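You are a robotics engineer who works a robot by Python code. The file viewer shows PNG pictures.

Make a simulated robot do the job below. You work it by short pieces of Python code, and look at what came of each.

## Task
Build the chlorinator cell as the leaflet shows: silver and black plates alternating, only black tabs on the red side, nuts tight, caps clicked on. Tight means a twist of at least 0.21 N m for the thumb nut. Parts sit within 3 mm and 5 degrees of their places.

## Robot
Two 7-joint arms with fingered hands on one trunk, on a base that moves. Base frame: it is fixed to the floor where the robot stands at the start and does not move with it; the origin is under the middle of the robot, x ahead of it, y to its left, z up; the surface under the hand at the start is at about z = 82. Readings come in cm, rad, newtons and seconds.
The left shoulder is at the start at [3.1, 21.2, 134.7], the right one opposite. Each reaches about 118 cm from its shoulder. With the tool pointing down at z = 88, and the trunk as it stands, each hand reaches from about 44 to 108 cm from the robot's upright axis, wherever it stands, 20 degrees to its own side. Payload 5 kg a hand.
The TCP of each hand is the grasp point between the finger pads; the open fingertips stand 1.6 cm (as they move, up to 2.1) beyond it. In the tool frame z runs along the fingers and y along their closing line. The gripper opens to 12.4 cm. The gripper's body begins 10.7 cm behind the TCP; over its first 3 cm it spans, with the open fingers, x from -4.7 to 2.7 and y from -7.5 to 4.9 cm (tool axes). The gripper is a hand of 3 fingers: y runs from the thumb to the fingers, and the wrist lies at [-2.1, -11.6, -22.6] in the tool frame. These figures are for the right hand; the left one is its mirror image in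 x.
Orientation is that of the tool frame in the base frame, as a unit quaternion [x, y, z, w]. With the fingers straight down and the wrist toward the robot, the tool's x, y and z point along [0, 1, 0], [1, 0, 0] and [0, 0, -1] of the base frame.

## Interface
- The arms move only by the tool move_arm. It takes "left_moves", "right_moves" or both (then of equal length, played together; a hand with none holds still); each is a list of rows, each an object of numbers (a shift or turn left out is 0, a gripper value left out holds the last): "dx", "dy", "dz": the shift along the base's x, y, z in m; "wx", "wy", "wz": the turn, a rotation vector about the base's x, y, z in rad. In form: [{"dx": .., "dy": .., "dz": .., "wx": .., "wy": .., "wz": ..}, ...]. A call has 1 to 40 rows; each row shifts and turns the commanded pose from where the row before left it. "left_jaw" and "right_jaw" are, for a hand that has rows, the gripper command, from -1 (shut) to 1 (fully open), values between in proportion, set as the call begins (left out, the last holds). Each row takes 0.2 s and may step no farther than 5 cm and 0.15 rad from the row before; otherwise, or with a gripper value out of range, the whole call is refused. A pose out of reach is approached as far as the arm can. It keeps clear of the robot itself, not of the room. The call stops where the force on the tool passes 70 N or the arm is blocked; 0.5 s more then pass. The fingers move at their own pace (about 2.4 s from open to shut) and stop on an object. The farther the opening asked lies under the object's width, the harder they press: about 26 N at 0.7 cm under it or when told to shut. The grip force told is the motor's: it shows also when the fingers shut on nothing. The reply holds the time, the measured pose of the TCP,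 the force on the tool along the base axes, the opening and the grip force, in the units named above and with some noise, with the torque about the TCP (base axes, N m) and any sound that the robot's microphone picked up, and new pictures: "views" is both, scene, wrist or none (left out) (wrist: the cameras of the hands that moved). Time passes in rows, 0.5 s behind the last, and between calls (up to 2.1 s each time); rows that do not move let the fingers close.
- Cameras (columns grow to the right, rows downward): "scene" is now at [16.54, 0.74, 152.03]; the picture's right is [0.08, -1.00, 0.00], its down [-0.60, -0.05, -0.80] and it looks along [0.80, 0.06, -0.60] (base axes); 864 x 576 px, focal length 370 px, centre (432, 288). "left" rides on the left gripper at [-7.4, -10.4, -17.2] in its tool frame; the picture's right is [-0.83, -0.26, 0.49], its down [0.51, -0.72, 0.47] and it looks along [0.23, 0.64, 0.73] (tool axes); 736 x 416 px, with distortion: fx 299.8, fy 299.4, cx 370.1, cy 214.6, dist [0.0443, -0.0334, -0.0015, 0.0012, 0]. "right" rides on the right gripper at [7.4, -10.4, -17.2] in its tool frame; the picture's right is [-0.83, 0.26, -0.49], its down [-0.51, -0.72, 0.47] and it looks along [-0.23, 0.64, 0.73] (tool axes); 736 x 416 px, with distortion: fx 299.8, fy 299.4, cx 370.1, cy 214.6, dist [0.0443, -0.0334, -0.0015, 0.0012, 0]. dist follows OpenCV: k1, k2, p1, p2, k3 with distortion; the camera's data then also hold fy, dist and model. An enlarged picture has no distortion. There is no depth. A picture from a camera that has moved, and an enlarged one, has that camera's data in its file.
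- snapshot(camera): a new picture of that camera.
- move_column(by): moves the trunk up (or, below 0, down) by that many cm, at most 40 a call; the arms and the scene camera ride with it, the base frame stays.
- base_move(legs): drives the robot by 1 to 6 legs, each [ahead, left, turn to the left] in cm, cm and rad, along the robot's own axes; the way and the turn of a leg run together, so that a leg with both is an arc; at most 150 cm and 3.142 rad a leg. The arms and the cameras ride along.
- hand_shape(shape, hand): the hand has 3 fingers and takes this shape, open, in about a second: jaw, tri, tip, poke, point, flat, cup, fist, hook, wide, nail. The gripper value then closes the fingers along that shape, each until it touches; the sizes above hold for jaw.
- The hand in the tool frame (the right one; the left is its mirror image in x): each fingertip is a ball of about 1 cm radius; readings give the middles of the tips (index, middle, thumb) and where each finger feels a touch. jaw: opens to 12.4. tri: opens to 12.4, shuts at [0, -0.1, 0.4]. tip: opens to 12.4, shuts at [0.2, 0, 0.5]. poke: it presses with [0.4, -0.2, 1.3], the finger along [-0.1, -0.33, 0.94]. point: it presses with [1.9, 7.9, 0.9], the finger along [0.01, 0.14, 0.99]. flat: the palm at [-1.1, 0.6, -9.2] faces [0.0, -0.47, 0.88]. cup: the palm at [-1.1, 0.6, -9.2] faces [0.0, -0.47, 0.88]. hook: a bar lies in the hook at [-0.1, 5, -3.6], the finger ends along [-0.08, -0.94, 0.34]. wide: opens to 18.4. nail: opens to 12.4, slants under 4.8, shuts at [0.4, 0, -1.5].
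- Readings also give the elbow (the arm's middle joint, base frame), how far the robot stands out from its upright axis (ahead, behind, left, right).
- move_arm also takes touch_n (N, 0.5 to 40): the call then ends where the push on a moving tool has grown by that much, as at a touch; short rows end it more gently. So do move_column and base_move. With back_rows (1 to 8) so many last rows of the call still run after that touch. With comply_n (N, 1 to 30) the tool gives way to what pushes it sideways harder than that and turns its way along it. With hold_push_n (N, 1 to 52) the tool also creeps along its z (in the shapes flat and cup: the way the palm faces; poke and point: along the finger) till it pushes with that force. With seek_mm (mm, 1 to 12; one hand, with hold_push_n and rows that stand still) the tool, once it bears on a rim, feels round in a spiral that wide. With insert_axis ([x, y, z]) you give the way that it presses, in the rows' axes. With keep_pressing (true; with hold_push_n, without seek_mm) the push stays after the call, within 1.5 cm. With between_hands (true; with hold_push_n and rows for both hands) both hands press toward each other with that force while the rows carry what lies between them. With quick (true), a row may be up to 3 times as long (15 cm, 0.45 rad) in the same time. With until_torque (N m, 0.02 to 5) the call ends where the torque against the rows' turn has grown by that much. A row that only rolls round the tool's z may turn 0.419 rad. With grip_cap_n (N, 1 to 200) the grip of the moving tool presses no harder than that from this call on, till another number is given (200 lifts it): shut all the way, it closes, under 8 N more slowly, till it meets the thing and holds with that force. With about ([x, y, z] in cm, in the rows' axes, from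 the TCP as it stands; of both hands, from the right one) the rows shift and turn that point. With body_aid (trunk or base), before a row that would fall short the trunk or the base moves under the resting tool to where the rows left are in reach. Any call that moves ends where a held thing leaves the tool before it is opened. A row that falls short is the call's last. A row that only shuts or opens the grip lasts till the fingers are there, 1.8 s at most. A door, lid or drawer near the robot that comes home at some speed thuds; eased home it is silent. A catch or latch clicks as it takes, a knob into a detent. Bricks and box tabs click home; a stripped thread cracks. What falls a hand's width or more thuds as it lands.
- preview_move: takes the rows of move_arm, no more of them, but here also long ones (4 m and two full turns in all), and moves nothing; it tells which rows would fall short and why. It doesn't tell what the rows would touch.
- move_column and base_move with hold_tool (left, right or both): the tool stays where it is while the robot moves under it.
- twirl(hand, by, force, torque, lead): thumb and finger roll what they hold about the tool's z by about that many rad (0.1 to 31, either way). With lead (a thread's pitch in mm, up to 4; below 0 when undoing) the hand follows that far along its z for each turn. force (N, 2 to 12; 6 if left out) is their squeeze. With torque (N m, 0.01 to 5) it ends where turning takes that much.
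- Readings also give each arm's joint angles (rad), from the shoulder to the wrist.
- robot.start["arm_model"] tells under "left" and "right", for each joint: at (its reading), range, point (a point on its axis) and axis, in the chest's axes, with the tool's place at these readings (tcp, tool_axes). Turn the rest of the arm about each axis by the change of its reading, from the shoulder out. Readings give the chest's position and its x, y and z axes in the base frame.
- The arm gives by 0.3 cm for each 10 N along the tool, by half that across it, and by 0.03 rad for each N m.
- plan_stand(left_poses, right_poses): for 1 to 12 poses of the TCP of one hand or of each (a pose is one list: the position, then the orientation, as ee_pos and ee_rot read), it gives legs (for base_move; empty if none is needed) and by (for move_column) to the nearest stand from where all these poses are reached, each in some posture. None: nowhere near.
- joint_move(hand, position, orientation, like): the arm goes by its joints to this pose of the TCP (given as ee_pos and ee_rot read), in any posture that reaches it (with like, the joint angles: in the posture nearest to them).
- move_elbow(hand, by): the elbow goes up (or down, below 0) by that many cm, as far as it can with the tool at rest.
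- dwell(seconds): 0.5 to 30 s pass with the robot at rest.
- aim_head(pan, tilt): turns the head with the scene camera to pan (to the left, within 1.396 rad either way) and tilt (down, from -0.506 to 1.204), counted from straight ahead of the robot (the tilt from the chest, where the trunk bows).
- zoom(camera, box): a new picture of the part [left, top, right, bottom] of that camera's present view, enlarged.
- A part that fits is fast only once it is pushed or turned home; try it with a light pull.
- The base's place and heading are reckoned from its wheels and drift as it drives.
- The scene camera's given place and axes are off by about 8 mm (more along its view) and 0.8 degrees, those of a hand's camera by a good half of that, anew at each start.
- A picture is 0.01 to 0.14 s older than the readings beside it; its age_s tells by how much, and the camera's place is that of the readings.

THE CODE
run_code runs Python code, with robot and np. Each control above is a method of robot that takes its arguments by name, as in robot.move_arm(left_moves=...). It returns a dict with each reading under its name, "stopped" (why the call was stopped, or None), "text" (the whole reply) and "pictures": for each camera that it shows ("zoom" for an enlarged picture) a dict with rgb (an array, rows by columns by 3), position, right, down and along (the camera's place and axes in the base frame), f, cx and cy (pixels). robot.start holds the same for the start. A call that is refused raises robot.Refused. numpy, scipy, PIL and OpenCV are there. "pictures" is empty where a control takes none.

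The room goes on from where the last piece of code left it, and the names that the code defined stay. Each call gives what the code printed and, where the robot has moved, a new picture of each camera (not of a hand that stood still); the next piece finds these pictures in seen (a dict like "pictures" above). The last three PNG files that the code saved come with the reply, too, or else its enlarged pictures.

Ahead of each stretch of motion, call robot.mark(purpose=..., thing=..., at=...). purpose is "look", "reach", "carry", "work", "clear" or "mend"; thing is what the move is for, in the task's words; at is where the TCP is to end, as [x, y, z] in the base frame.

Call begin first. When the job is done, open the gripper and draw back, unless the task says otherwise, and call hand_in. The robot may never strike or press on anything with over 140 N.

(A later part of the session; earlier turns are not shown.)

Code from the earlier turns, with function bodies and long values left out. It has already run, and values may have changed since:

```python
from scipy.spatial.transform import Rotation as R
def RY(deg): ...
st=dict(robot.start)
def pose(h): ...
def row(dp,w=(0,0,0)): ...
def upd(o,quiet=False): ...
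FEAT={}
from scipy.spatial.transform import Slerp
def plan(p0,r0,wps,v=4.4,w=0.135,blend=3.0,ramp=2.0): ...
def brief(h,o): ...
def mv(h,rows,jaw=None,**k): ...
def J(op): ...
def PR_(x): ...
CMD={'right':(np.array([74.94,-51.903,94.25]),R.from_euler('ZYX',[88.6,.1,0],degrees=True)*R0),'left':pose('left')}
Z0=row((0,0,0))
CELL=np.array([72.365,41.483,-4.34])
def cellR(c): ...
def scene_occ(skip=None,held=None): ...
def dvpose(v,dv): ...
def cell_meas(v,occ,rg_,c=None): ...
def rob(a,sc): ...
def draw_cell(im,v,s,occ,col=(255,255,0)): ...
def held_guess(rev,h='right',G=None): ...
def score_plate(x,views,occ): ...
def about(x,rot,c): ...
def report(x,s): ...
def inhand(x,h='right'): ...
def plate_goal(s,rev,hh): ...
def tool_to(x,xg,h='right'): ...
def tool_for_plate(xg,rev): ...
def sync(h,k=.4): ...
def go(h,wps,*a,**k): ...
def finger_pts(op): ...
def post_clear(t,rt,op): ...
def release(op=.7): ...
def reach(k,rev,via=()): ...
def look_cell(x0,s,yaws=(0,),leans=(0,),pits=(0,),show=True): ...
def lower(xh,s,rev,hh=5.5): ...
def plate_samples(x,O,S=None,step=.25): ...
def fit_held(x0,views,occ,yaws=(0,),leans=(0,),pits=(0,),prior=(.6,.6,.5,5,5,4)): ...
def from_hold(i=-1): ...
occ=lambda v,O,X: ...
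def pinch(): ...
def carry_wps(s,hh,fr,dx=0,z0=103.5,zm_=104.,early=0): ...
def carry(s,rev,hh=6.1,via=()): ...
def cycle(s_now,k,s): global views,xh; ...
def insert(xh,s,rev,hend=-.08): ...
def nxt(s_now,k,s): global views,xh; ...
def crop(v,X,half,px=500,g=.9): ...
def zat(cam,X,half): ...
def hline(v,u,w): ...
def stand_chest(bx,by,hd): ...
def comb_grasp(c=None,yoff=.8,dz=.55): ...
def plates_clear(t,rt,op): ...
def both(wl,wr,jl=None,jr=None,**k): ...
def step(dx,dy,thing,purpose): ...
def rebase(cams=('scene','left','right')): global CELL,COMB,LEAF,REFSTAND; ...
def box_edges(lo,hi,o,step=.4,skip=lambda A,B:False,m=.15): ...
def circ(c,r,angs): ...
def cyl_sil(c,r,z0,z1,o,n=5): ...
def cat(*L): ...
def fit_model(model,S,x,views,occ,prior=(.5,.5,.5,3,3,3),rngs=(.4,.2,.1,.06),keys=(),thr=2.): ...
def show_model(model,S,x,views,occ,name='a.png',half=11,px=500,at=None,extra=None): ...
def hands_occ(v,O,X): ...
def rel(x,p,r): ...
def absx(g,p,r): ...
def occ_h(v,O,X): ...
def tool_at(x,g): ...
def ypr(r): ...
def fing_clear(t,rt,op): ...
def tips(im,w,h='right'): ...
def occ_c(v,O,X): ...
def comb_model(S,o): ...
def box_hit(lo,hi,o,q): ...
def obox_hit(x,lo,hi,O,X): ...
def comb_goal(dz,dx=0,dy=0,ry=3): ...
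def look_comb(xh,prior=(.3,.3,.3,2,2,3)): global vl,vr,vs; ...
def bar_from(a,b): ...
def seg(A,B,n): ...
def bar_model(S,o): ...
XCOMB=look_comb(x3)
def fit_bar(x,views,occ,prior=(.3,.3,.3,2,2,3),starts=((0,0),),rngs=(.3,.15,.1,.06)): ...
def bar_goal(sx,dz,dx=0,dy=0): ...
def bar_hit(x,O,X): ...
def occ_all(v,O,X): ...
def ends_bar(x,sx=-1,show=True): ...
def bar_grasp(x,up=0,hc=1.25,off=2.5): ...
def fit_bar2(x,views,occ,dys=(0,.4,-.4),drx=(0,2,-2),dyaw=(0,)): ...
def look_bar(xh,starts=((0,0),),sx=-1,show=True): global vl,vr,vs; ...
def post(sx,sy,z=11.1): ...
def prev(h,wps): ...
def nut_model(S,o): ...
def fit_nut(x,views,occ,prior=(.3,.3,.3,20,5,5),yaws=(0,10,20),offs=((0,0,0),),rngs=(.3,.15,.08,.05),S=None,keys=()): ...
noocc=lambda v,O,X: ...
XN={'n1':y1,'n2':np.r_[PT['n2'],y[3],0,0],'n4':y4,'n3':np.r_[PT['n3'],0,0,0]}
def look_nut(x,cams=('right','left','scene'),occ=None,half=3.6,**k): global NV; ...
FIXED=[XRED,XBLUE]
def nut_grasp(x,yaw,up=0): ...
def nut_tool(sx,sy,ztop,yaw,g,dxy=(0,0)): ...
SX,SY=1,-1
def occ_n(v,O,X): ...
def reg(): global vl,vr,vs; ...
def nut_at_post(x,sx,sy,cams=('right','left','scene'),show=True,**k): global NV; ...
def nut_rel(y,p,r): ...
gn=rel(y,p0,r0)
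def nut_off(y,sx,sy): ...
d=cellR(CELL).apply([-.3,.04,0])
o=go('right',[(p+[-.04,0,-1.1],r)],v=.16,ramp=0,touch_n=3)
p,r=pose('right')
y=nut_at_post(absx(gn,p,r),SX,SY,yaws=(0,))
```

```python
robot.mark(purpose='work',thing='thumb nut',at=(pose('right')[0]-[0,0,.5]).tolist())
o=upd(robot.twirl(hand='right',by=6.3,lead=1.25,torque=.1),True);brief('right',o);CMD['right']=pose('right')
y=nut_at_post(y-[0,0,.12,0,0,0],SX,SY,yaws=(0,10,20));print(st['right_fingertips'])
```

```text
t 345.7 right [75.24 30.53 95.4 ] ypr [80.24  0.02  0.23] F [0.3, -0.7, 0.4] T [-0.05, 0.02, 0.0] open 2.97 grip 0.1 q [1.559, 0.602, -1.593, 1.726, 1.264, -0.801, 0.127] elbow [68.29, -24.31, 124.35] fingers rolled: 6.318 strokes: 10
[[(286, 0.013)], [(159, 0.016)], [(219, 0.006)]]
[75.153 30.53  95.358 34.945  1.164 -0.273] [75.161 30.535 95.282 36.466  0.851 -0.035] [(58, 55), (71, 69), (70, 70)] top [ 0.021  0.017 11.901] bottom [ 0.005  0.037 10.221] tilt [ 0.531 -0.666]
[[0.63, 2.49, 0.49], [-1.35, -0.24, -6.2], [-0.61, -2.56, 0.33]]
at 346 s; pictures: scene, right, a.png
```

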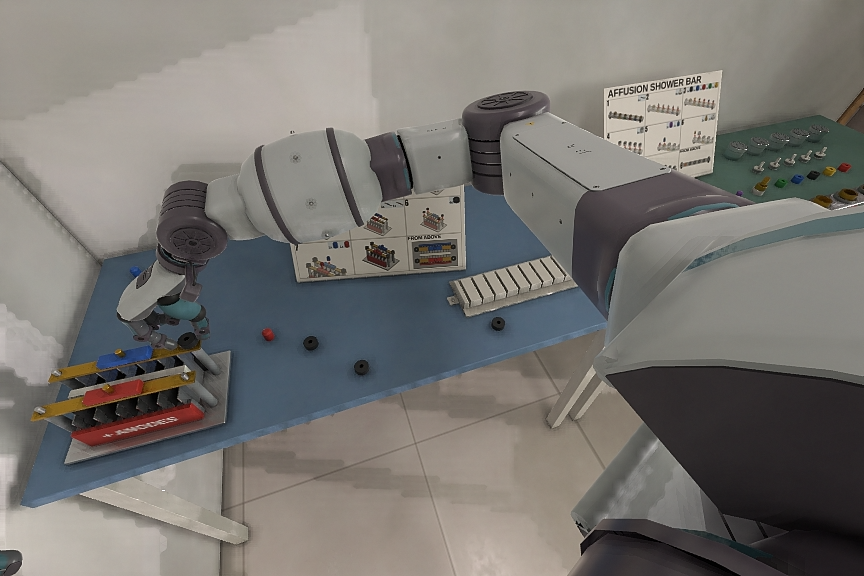

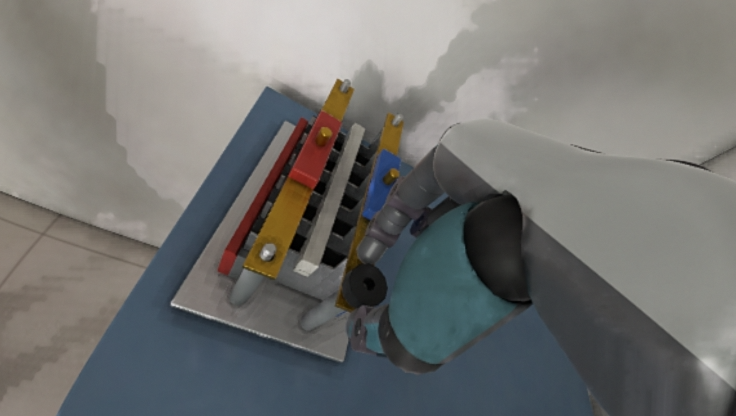

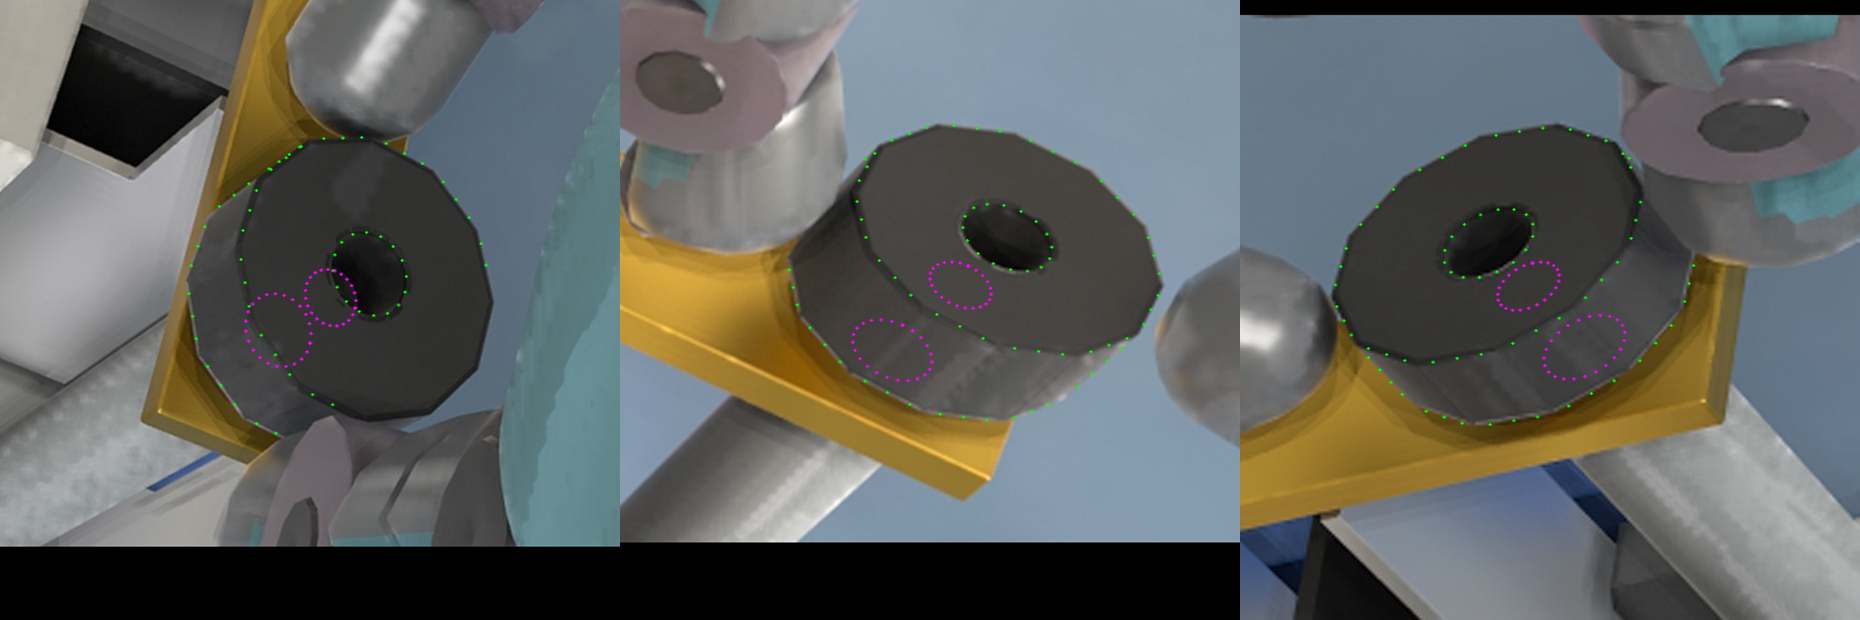

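```python
o=upd(robot.twirl(hand='right',by=15,lead=2.0,torque=.1),True);brief('right',o);CMD['right']=pose('right')
y=nut_at_post(y-[0,0,.33,0,0,0],SX,SY,yaws=(0,10,20));print(st['right_fingertips'])
```

```text
t 396.0 right [74.95 30.61 94.71] ypr [59.86 -0.9   1.07] F [0.0, -0.2, 0.0] T [0.0, 0.0, 0.0] open 3.46 grip 0.1 q [1.478, 0.604, -1.532, 1.813, 0.892, -0.927, 0.668] elbow [67.68, -25.09, 121.53] fingers rolled: 12.305 strokes: 18 stopped: the twist at the wrist rose to the torque asked for
[[(284, 0.013)], [(168, 0.021)], [(217, 0.006)]]
[75.161 30.535 94.952 36.466  0.851 -0.035] [75.16  30.546 94.977 45.452  1.    -0.012] [(52, 43), (77, 74), (47, 46)] top [ 0.019  0.028 11.596] bottom [-0.004  0.047  9.916] tilt [ 0.758 -0.653]
[[0.11, 2.67, 0.47], [-1.22, -0.27, -7.12], [-0.23, -2.84, 0.24]]
at 396 s; pictures: scene, right, a.png
```

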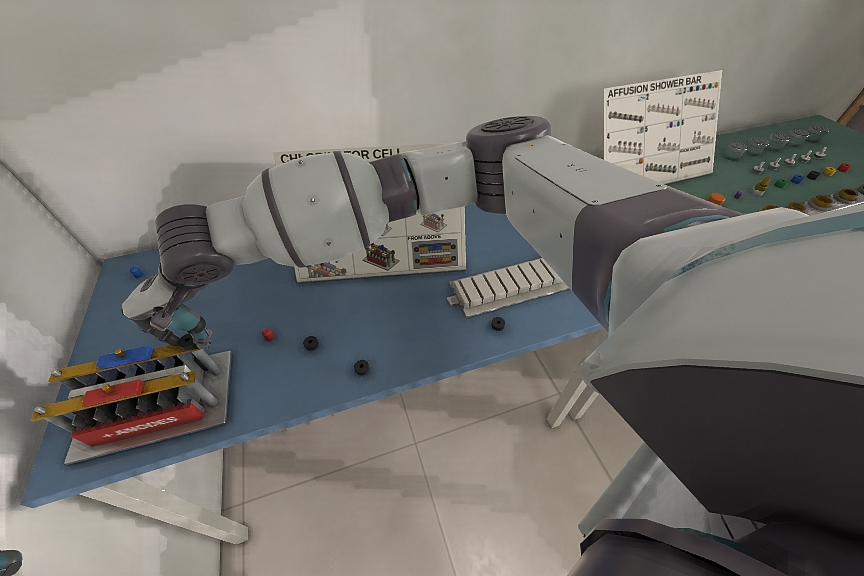

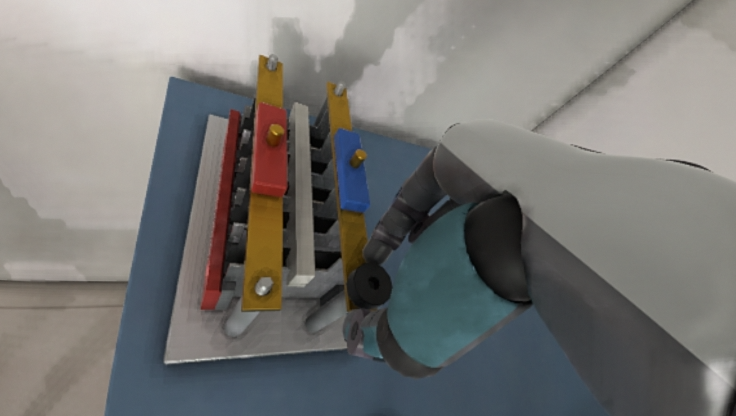

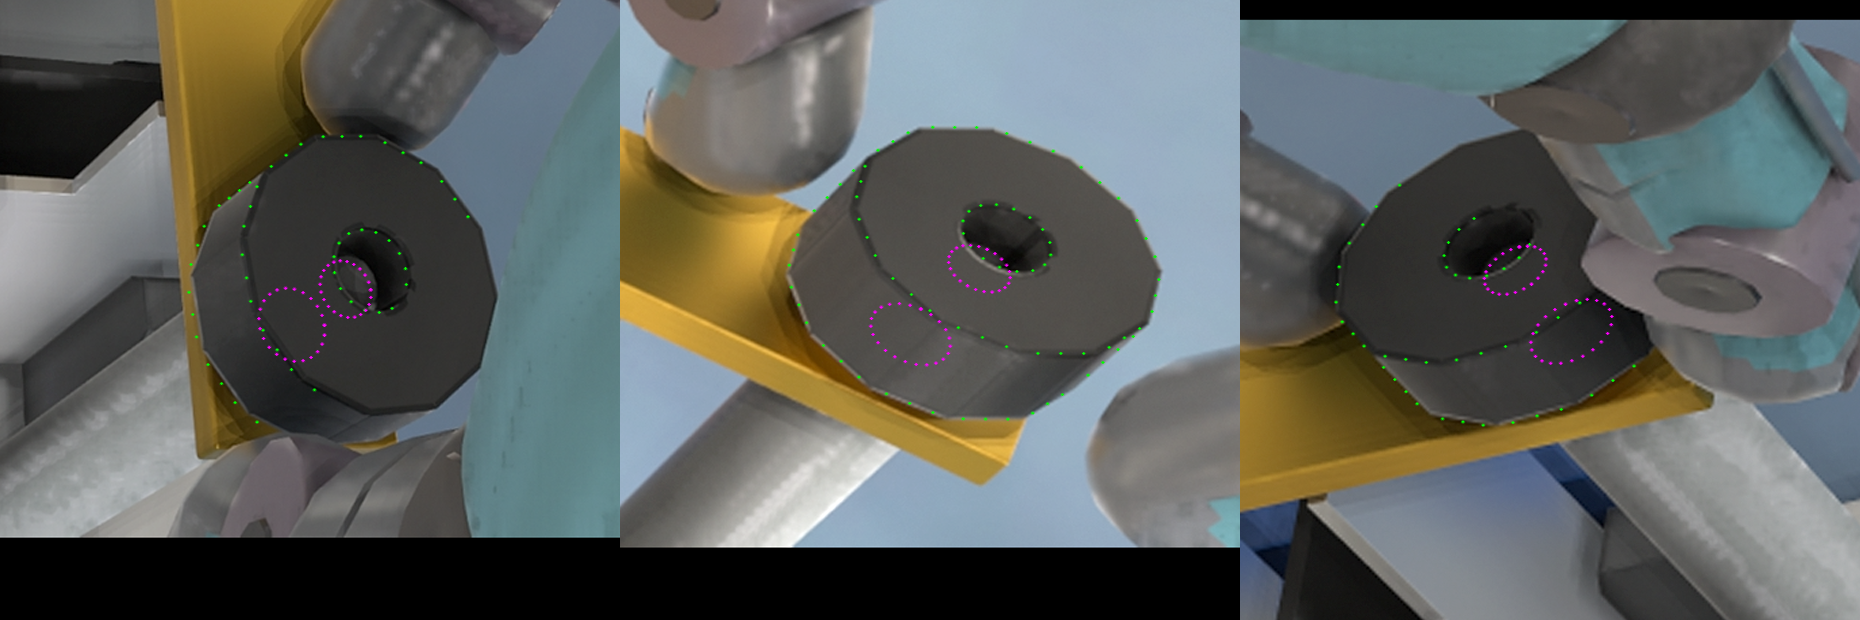

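```python
def tighten(y,tq=.26,stepr=.025,n=36):
    p,r=pose('right');yaw=ypr(r)[0];rt=RY(yaw);t=np.r_[y[:2],y[2]+.0]-rt.apply([.12,-.1,0])
    robot.mark(purpose='work',thing='thumb nut',at=t.tolist())
    o=mv('right',[row(t-p,(rt*r.inv()).as_rotvec()),Z0,Z0],-1,grip_cap_n=200);print(st['right_fingertips'],st.get('right_touch'),o.get('right_mean force'))
    p,r=pose('right');ab=np.r_[y[:2]-p[:2],0]
    o=mv('right',[row([0,0,0],[0,0,-stepr])]*n,until_torque=tq,about=ab.tolist());CMD['right']=pose('right');print(st['right_fingertips'],st.get('right_touch'));return o
y0=y.copy();o=tighten(y)
y=nut_at_post(y,SX,SY,yaws=(0,10,20))
```

```text
t 397.1 right [75.35 30.42 94.95] ypr [59.73 -0.03 -0.11] F [2.2, -1.4, 0.4] T [0.06, -0.03, -0.04] open 2.63 grip 25.9 q [1.491, 0.597, -1.536, 1.806, 0.897, -0.951, 0.661] elbow [67.71, -24.08, 121.94] right joints allow a turn about the tool's z of: [2.443, -3.316]
[[0.28, 2.06, 0.47], [-1.26, -0.42, -6.17], [-0.05, -2.26, 0.37]] [[0.4, 1.4, 0.55], None, [0.2, -1.55, 0.31]] [0.91, -0.04, 0.36]
t 401.6 right [75.31 30.5  94.88] ypr [39.18 -0.16  0.2 ] F [0.4, -0.9, 0.6] T [0.03, -0.04, 0.25] open 2.34 grip 26.2 q [1.443, 0.555, -1.494, 1.855, 0.677, -1.192, 1.079] elbow [67.5, -22.6, 119.88] right joints allow a turn about the tool's z of: [2.094, -3.665] stopped in row 16 (right hand): the torque grew by the amount asked; the commanded pose is now the measured one
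[[0.45, 2.01, 0.45], [-1.2, -0.2, -7.11], [0.03, -2.19, 0.32]] [[0.41, 1.5, 0.53], None, [0.12, -1.48, 0.33]]
[[(283, 0.012)], [(185, 0.02)], [(221, 0.007)]]
[75.16  30.546 94.977 45.452  1.    -0.012] [75.176 30.552 94.948 43.652  0.85   0.849] [(36, 34), (54, 49), (11, 11)] top [ 0.034  0.035 11.567] bottom [-0.001  0.033  9.887] tilt [1.2   0.065]
at 402 s; pictures: scene, right, a.png
```

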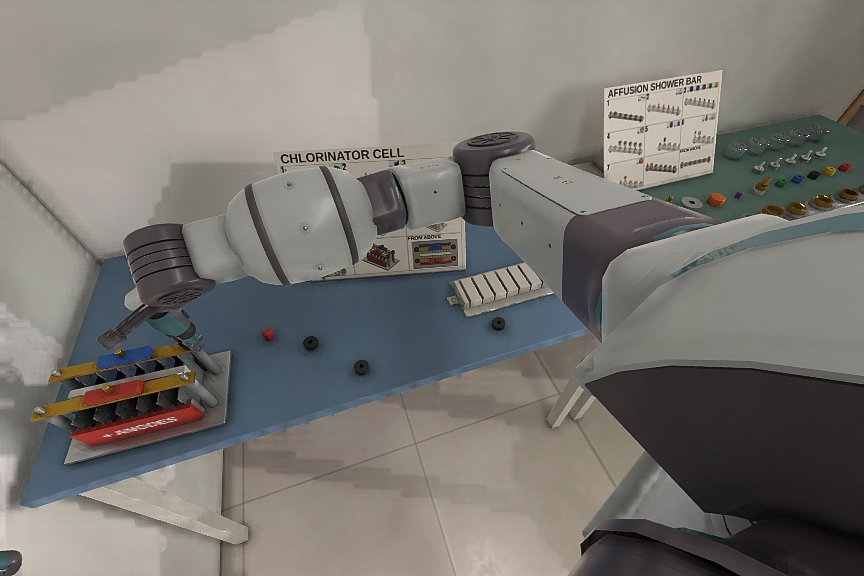

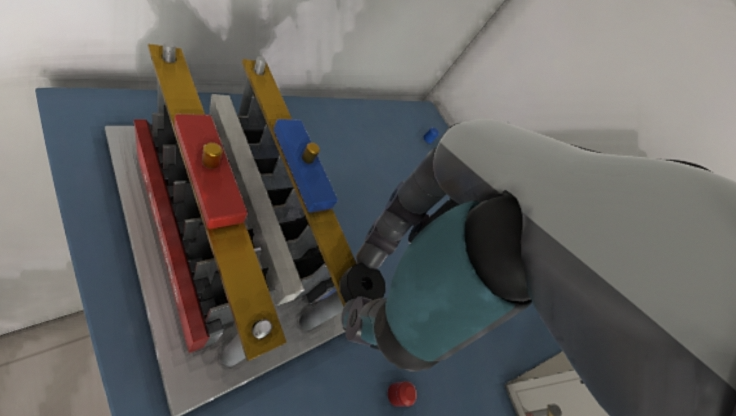

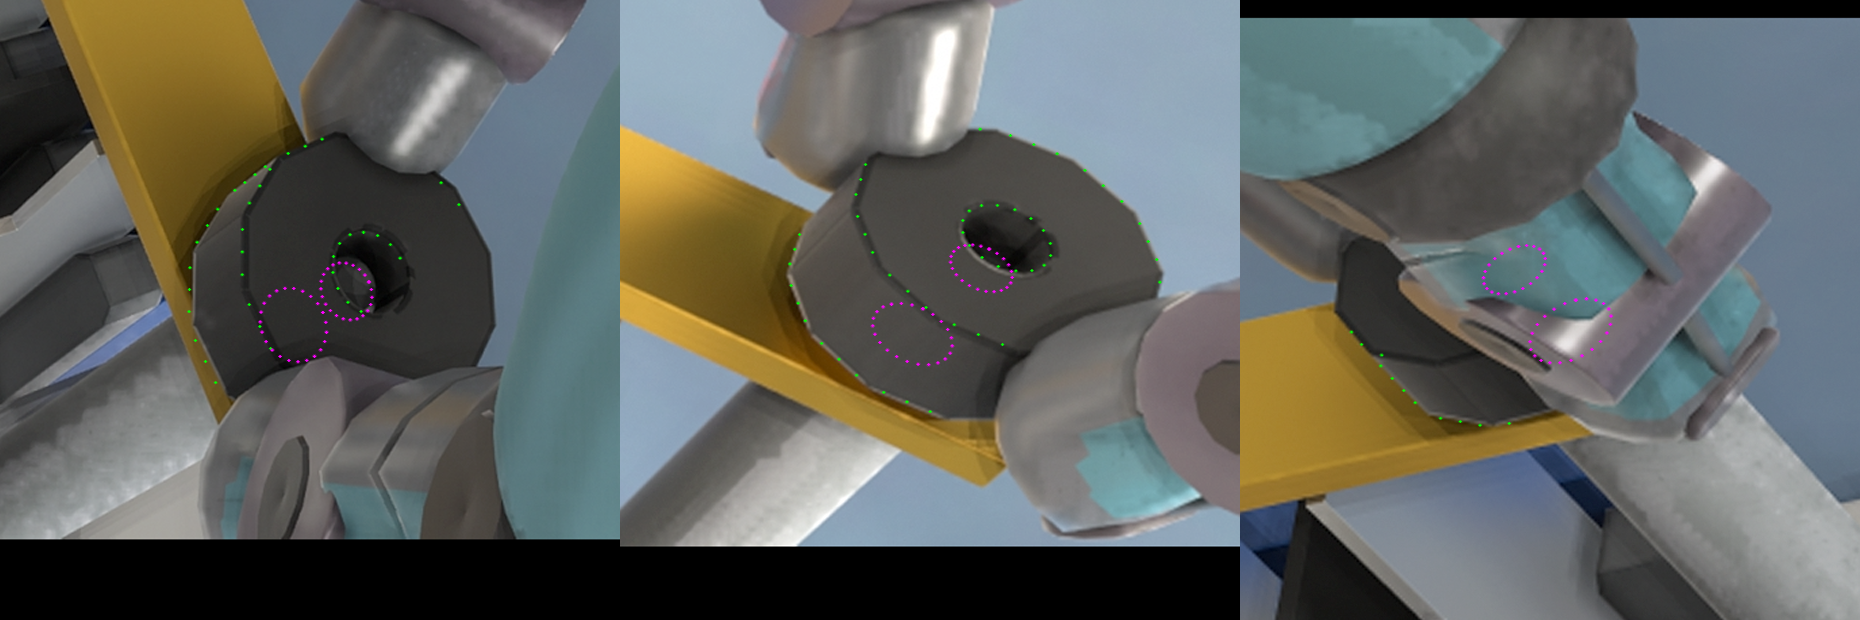

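```python
p,r=pose('right');ab=np.r_[y[:2]-p[:2],0]
o=mv('right',[row([0,0,0],[0,0,-.02])]*10,until_torque=.08,about=ab.tolist());CMD['right']=pose('right');print(st['right_fingertips'],st.get('right_touch'));print(o['text'])
y=nut_at_post(y,SX,SY,yaws=(0,10,20))
```

```text
t 402.9 right [75.29 30.51 94.87] ypr [37.64 -0.21  0.36] F [-0.2, -0.2, -1.2] T [0.0, -0.03, 0.35] open 2.33 grip 25.9 q [1.436, 0.552, -1.489, 1.859, 0.663, -1.211, 1.107] elbow [67.36, -22.72, 119.75] right joints allow a turn about the tool's z of: [2.094, -3.665] stopped in row 3 (right hand): the torque grew by the amount asked; the commanded pose is now the measured one
[[0.47, 1.97, 0.5], [-1.2, -0.2, -7.11], [0.23, -2.17, 0.21]] [[0.4, 1.38, 0.52], None, [0.27, -1.57, 0.27]]
t: 402.9
left_ee_pos: [49.16, 45.94, 103.65]
left_ee_rot: [0.345, 0.905, -0.166, 0.182]
left_contact_force: [-1.0, -0.7, 0.2]
left_torque: [0.02, -0.01, 0.02]
left_opening: 12.37
left_finger_force: 0.1
left_shape: jaw
left_fingertips: [[-0.83, 7.08, 0.36], [1.6, 7.18, 0.53], [-0.08, -7.13, 0.17]]
left_joint angles: [0.257, 0.459, 0.222, 2.457, 0.646, -1.813, 0.942]
left_elbow: [4.54, 45.98, 92.39]
right_ee_pos: [75.29, 30.51, 94.87]
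right_ee_rot: [0.441, 0.897, 0.003, -0.002]
right_contact_force: [-0.2, -0.2, -1.2]
right_torque: [0.0, -0.03, 0.35]
right_opening: 2.33
right_finger_force: 25.9
right_shape: tip
right_fingertips: [[0.47, 1.97, 0.5], [-1.2, -0.2, -7.11], [0.23, -2.17, 0.21]]
right_touch: [[0.4, 1.38, 0.52], -, [0.27, -1.57, 0.27]]
right_joint angles: [1.436, 0.552, -1.489, 1.859, 0.663, -1.211, 1.107]
right_elbow: [67.36, -22.72, 119.75]
right joints allow a turn about the tool's z of: [2.094, -3.665]
trunk travel left (down, up): [-53.2, 3.1]
robot x, y, heading: [12.61, 3.12, 0.35]
stands out: [74.2, 26.0, 51.5, 50.8]
chest position: [13.38, 3.45, 135.56]
chest axes: [[0.9115, 0.3344, -0.2394], [-0.3444, 0.9388, 0.0001], [0.2248, 0.0824, 0.9709]]
head pan, tilt: [-0.702, 0.848]
stops so far: 1
stopped in row 3 (right hand): the torque grew by the amount asked; the commanded pose is now the measured one
[[(284, 0.013)], [(180, 0.023)], [(219, 0.006)]]
[75.176 30.552 94.948 43.652  0.85   0.849] [75.181 30.55  94.944 42.414  0.838  0.852] [(32, 28), (49, 45), (0, 0)] top [ 0.039  0.035 11.562] bottom [0.004 0.033 9.883] tilt [1.194 0.049]
at 403 s; pictures: scene, a.png
```

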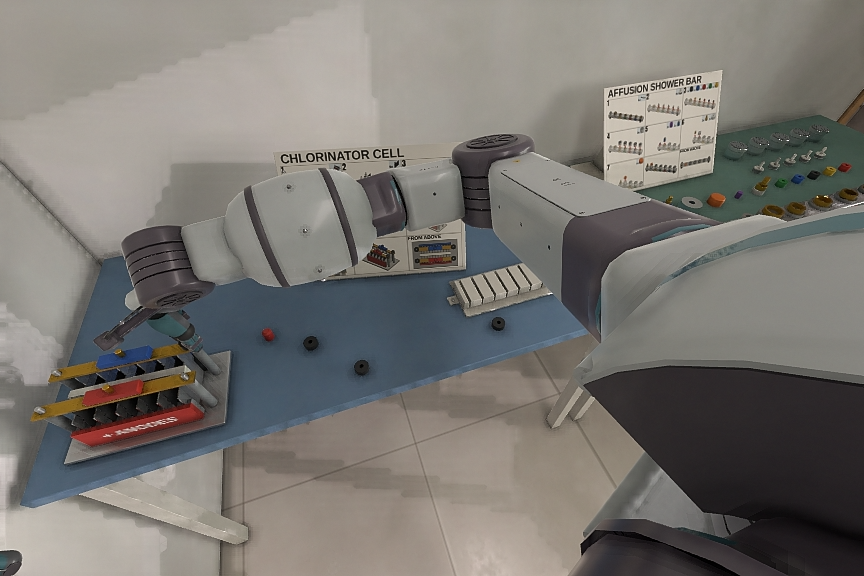

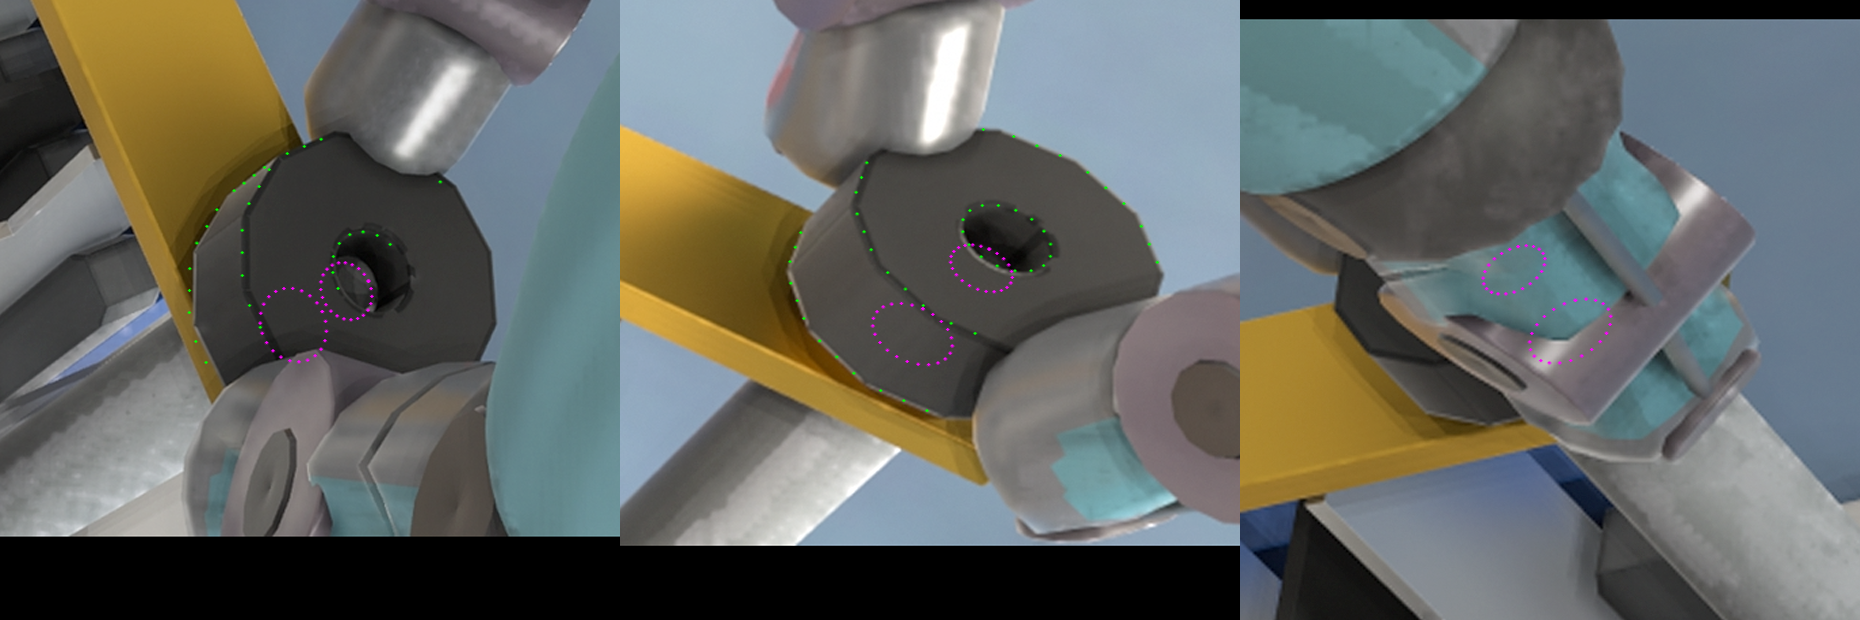

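```python
NUTS={(1,-1):y.copy()}
def nut_hit(x,O,X): return obox_hit(x,(-1.5,-1.5,-1.7),(1.5,1.5,.05),O,X)
def occ_all(v,O,X):
    out=scene_occ()(v,O,X)|obox_hit(XCOMB,(-.8,-9.2,-.1),(.8,9.2,2.85),O,X)
    for x in FIXED: out|=bar_hit(x,O,X)
    for x in NUTS.values(): out|=nut_hit(x,O,X)
    return out
def let_go(thing,op=4.4,up=3.0):
    p,r=pose('right');robot.mark(purpose='clear',thing=thing,at=(p+[0,0,up]).tolist())
    o=mv('right',[Z0,Z0]+plan(p,r,[(p+[0,0,up],r)],v=1.6,ramp=1),J(op));CMD['right']=(p+[0,0,up],r);return o
tg,rg=nut_grasp(XN['n2'],72);print(ypr(rg))
let_go('thumb nut');p,r=CMD['right'];sl=Slerp([0,1],R.concatenate([r,rg]))
wps=[(p+[0,-5,.6],sl(.3),2),(tg+[0,1.5,10],rg,4),(tg+[0,0,3],rg)]
robot.mark(purpose='reach',thing='thumb nut',at=tg.tolist())
o=go('right',wps,v=3.8)
y=look_nut(XN['n2'],cams=('right',),prior=(.3,.3,.01,10,.1,.1),yaws=(0,));print(st['right_fingertips'])
```

```text
[71.57  0.    0.  ]
t 405.3 right [75.28 30.28 97.84] ypr [36.92 -0.21  0.36] F [-0.5, -0.3, 0.5] T [0.0, 0.01, -0.02] open 4.45 grip 0.0 q [1.463, 0.557, -1.461, 1.885, 0.698, -1.257, 1.103] elbow [67.99, -23.01, 120.84] right joints allow a turn about the tool's z of: [2.094, -3.84]
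t 407.6 right [75.5  11.65 87.29] ypr [71.24  0.09 -0.13] F [0.8, 0.9, 0.8] T [-0.01, -0.02, 0.01] open 4.45 grip 0.0 q [1.388, 0.949, -1.593, 1.906, 1.096, -0.672, 0.18] elbow [61.34, -40.64, 122.37] right joints allow a turn about the tool's z of: [2.618, -3.142]
   err [ 0.175 -0.072  0.32 ] [-0.131 -0.095 -0.322]
[75.239 11.688 83.952 -2.433  0.     0.   ] [75.235 11.627 83.953 -1.701  0.    -0.009] [(59, 59)]
[[0.16, 3.27, 0.47], [-1.29, -0.46, -5.78], [0.06, -3.34, 0.2]]
at 408 s; pictures: scene, right, a.png
```

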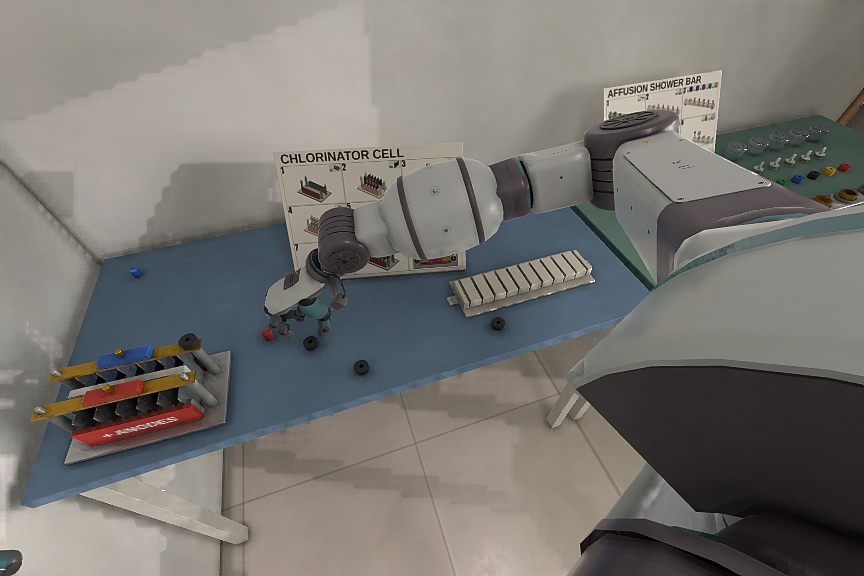

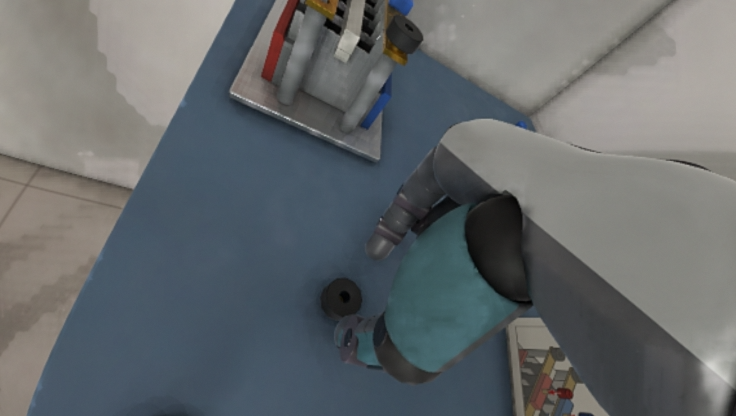

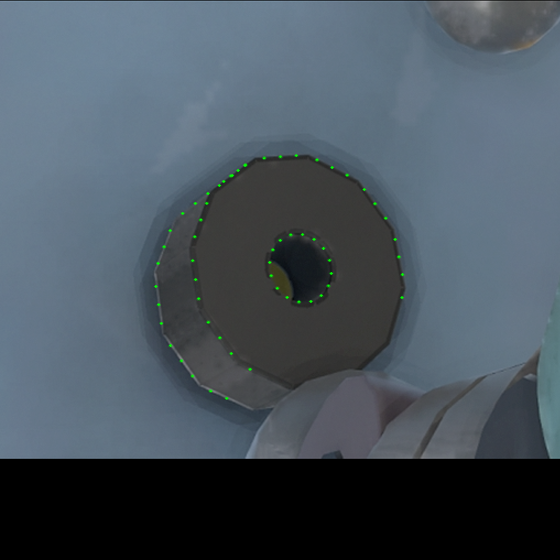

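```python
def pick_nut(y,yaw):
    tg,rg=nut_grasp(y,yaw);e=pose('right')[0]-CMD['right'][0]
    o=go('right',[(tg-.4*e*[1,1,0],rg)],v=1.5,ramp=1)
    if o['stopped'] or abs(o['right_contact_force'][2])>4: return None
    e=tg-pose('right')[0];e=e*(np.abs(e)>.08)*.8
    o=mv('right',[row(e,[0,0,0]),Z0],-1,grip_cap_n=10);CMD['right']=(CMD['right'][0]+e,rg)
    print(st['right_fingertips'],st.get('right_touch'))
    return look_nut(y,occ=occ_n,prior=(.3,.3,.1,10,2,2),yaws=(0,10,-10))
y[:2]=(y[:2]+XN['n2'][:2])/2
y=pick_nut(y,72)
```

```text
t 408.6 right [75.29 11.79 83.89] ypr [71.58  0.11 -0.02] F [-0.8, -0.5, 0.1] T [0.02, 0.01, -0.01] open 4.45 grip 0.1 q [1.344, 0.929, -1.6, 1.866, 1.07, -0.637, 0.166] elbow [61.49, -40.15, 120.85] right joints allow a turn about the tool's z of: [2.618, -3.142]
   err [ 0.013  0.078 -0.08 ] [-0.113  0.018 -0.715]
t 410.1 right [75.25 11.52 83.99] ypr [71.58  0.11 -0.02] F [0.3, -0.5, 0.2] T [0.03, -0.01, -0.01] open 2.47 grip 10.1 q [1.344, 0.932, -1.6, 1.869, 1.068, -0.635, 0.166] elbow [61.3, -40.28, 120.77] right joints allow a turn about the tool's z of: [2.618, -3.142]
[[0.31, 1.83, 0.55], [-1.28, -0.48, -6.04], [0.05, -2.53, 0.34]] [[0.11, 1.19, 0.46], None, [0.04, -1.67, 0.3]]
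[75.237 11.657 83.953 -1.701  0.    -0.009] [75.165 11.362 83.915 -3.755  0.247  0.02 ] [(40, 40), (38, 31), (46, 37)]
at 410 s; pictures: scene, right, a.png
```

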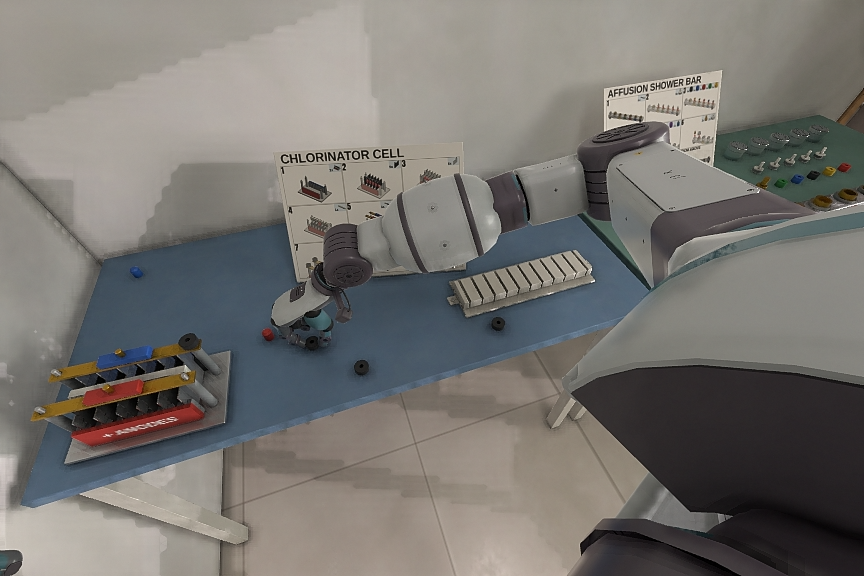

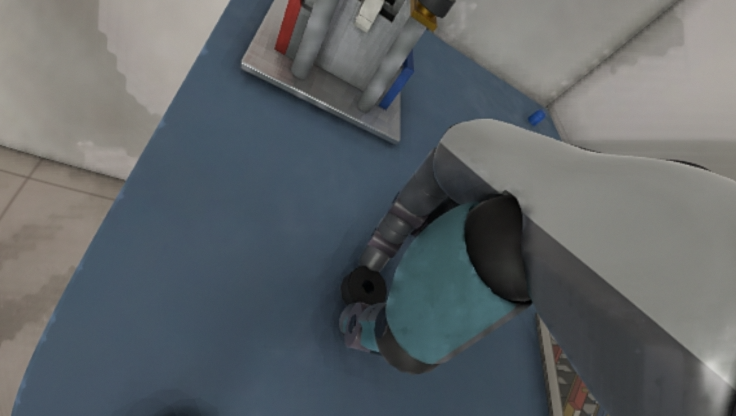

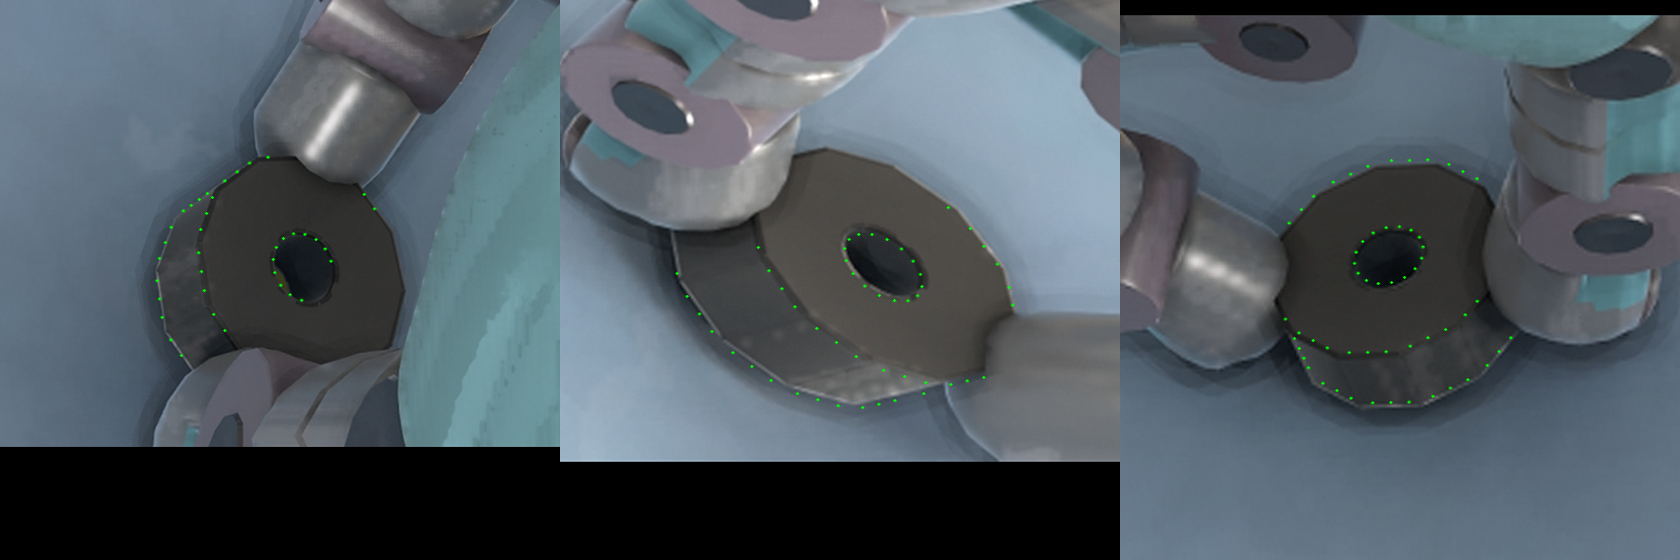

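```python
FEAT.pop('n2',None)
p0,r0=pose('right');y[2]=83.95;y[4:]=0;gn=rel(y,p0,r0);print(gn[0])
SX,SY=-1,-1
th,rh=nut_tool(SX,SY,13.8,80,gn);p,r=CMD['right']
wps=[(p+[0,0,5],r,3),(np.array([71,21,98.5]),RY(76),4),(th+[0.2,-.8,1.3],rh,1.3),(th,rh)]
robot.mark(purpose='carry',thing='thumb nut',at=(th-[0,0,1.7]).tolist())
o=go('right',wps,v=3.6,hold=1)
p,r=pose('right');y=nut_at_post(absx(gn,p,r),SX,SY,yaws=(0,10,-10));print(st['right_fingertips'])
```

```text
[ 0.03  -0.177  0.04 ]
t 412.8 right [68.32 30.98 97.18] ypr [79.33  0.12  0.1 ] F [0.0, 0.8, 0.7] T [0.03, 0.0, -0.01] open 2.26 grip 10.0 q [1.531, 0.606, -1.555, 1.894, 1.107, -0.89, 0.333] elbow [68.43, -24.63, 123.45] right joints allow a turn about the tool's z of: [2.618, -3.316]
   err [-0.101 -0.24  -0.042] [-0.104  0.124 -0.669]
[[(257, 0.013)], [(146, 0.037)], [(204, 0.006)]]
[68.257 30.812 97.14   3.992  0.02   0.121] [68.332 30.834 97.165  4.744  0.61   1.259] [(38, 36), (54, 52), (46, 41)] top [-0.012 -0.218 13.783] bottom [-0.051 -0.207 12.104] tilt [ 1.341 -0.4  ]
[[0.18, 1.9, 0.4], [-1.24, -0.29, -7.1], [0.05, -2.53, 0.34]]
at 413 s; pictures: scene, right, a.png
```

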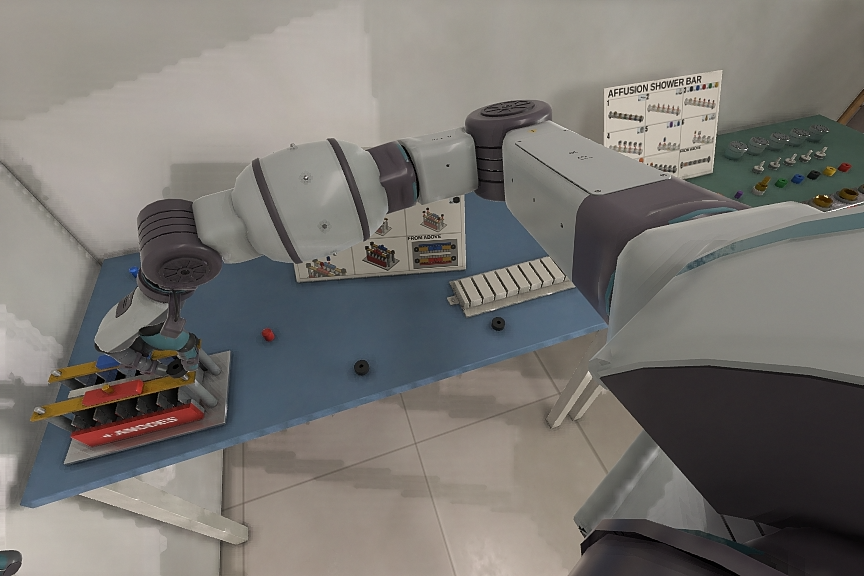

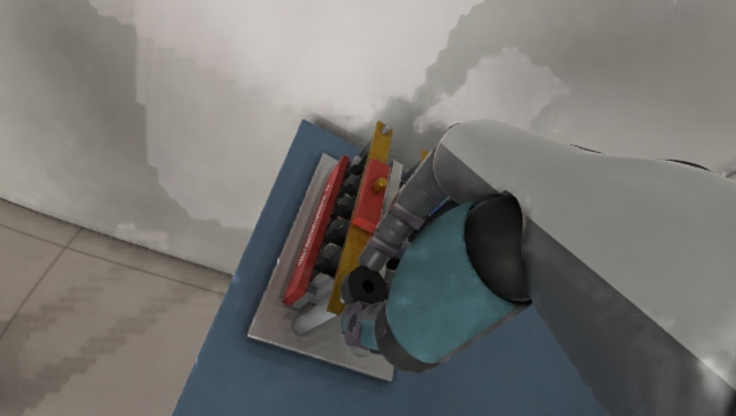

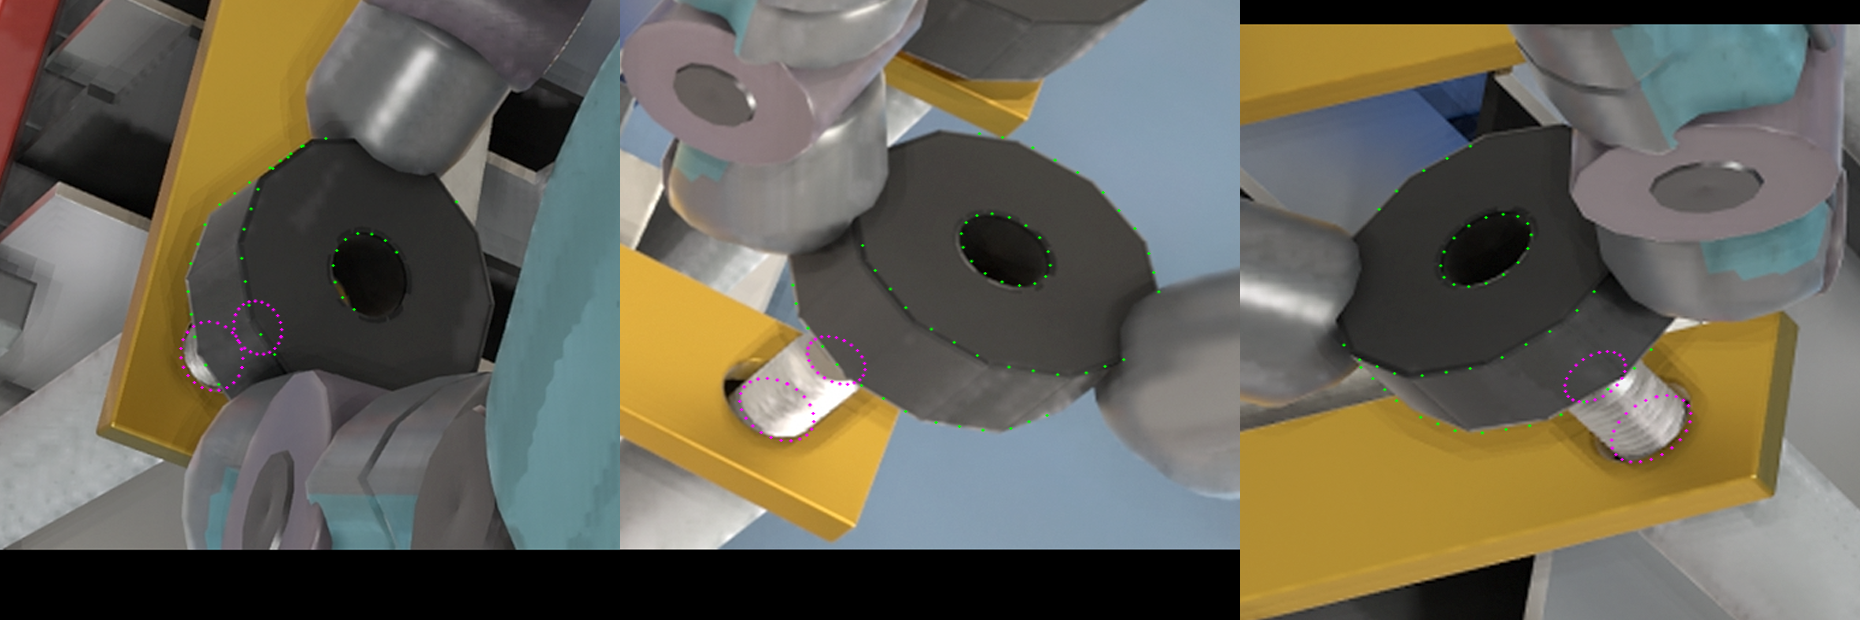

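```python
def nut_down(y,ztop=12.88,yaw=80):
    global gn
    p0,r0=pose('right');gn=rel(y,p0,r0);ax=PR_(y).apply([0,0,1]);b=y[:3]-ax*1.2+[0,0,1.2]
    th,rh=nut_tool(SX,SY,ztop,yaw,(r0.inv().apply(b-p0),None))
    o=go('right',[(th,rh)],v=.3,ramp=0,touch_n=3)
    p,r=pose('right');return nut_at_post(absx(gn,p,r),SX,SY,yaws=(0,))
y=nut_down(y)
```

```text
t 414.0 right [68.37 31.09 96.18] ypr [79.33  0.01  0.11] F [-0.1, -0.2, 0.0] T [0.01, 0.02, 0.0] open 2.27 grip 9.6 q [1.518, 0.602, -1.559, 1.887, 1.094, -0.881, 0.335] elbow [68.24, -24.57, 123.11] right joints allow a turn about the tool's z of: [2.618, -3.316]
   err [-0.004 -0.096 -0.097] [ 0.01   0.114 -0.669]
[[(246, 0.013)], [(147, 0.047)], [(195, 0.006)]]
[68.382 30.944 96.164  4.745  0.723  1.239] [68.234 31.038 96.311  3.55   0.409  1.478] [(42, 41), (54, 54), (50, 48)] top [-0.125 -0.023 12.93 ] bottom [-0.169 -0.017 11.25 ] tilt [ 1.52  -0.199]
at 414 s; pictures: scene, right, a.png
```

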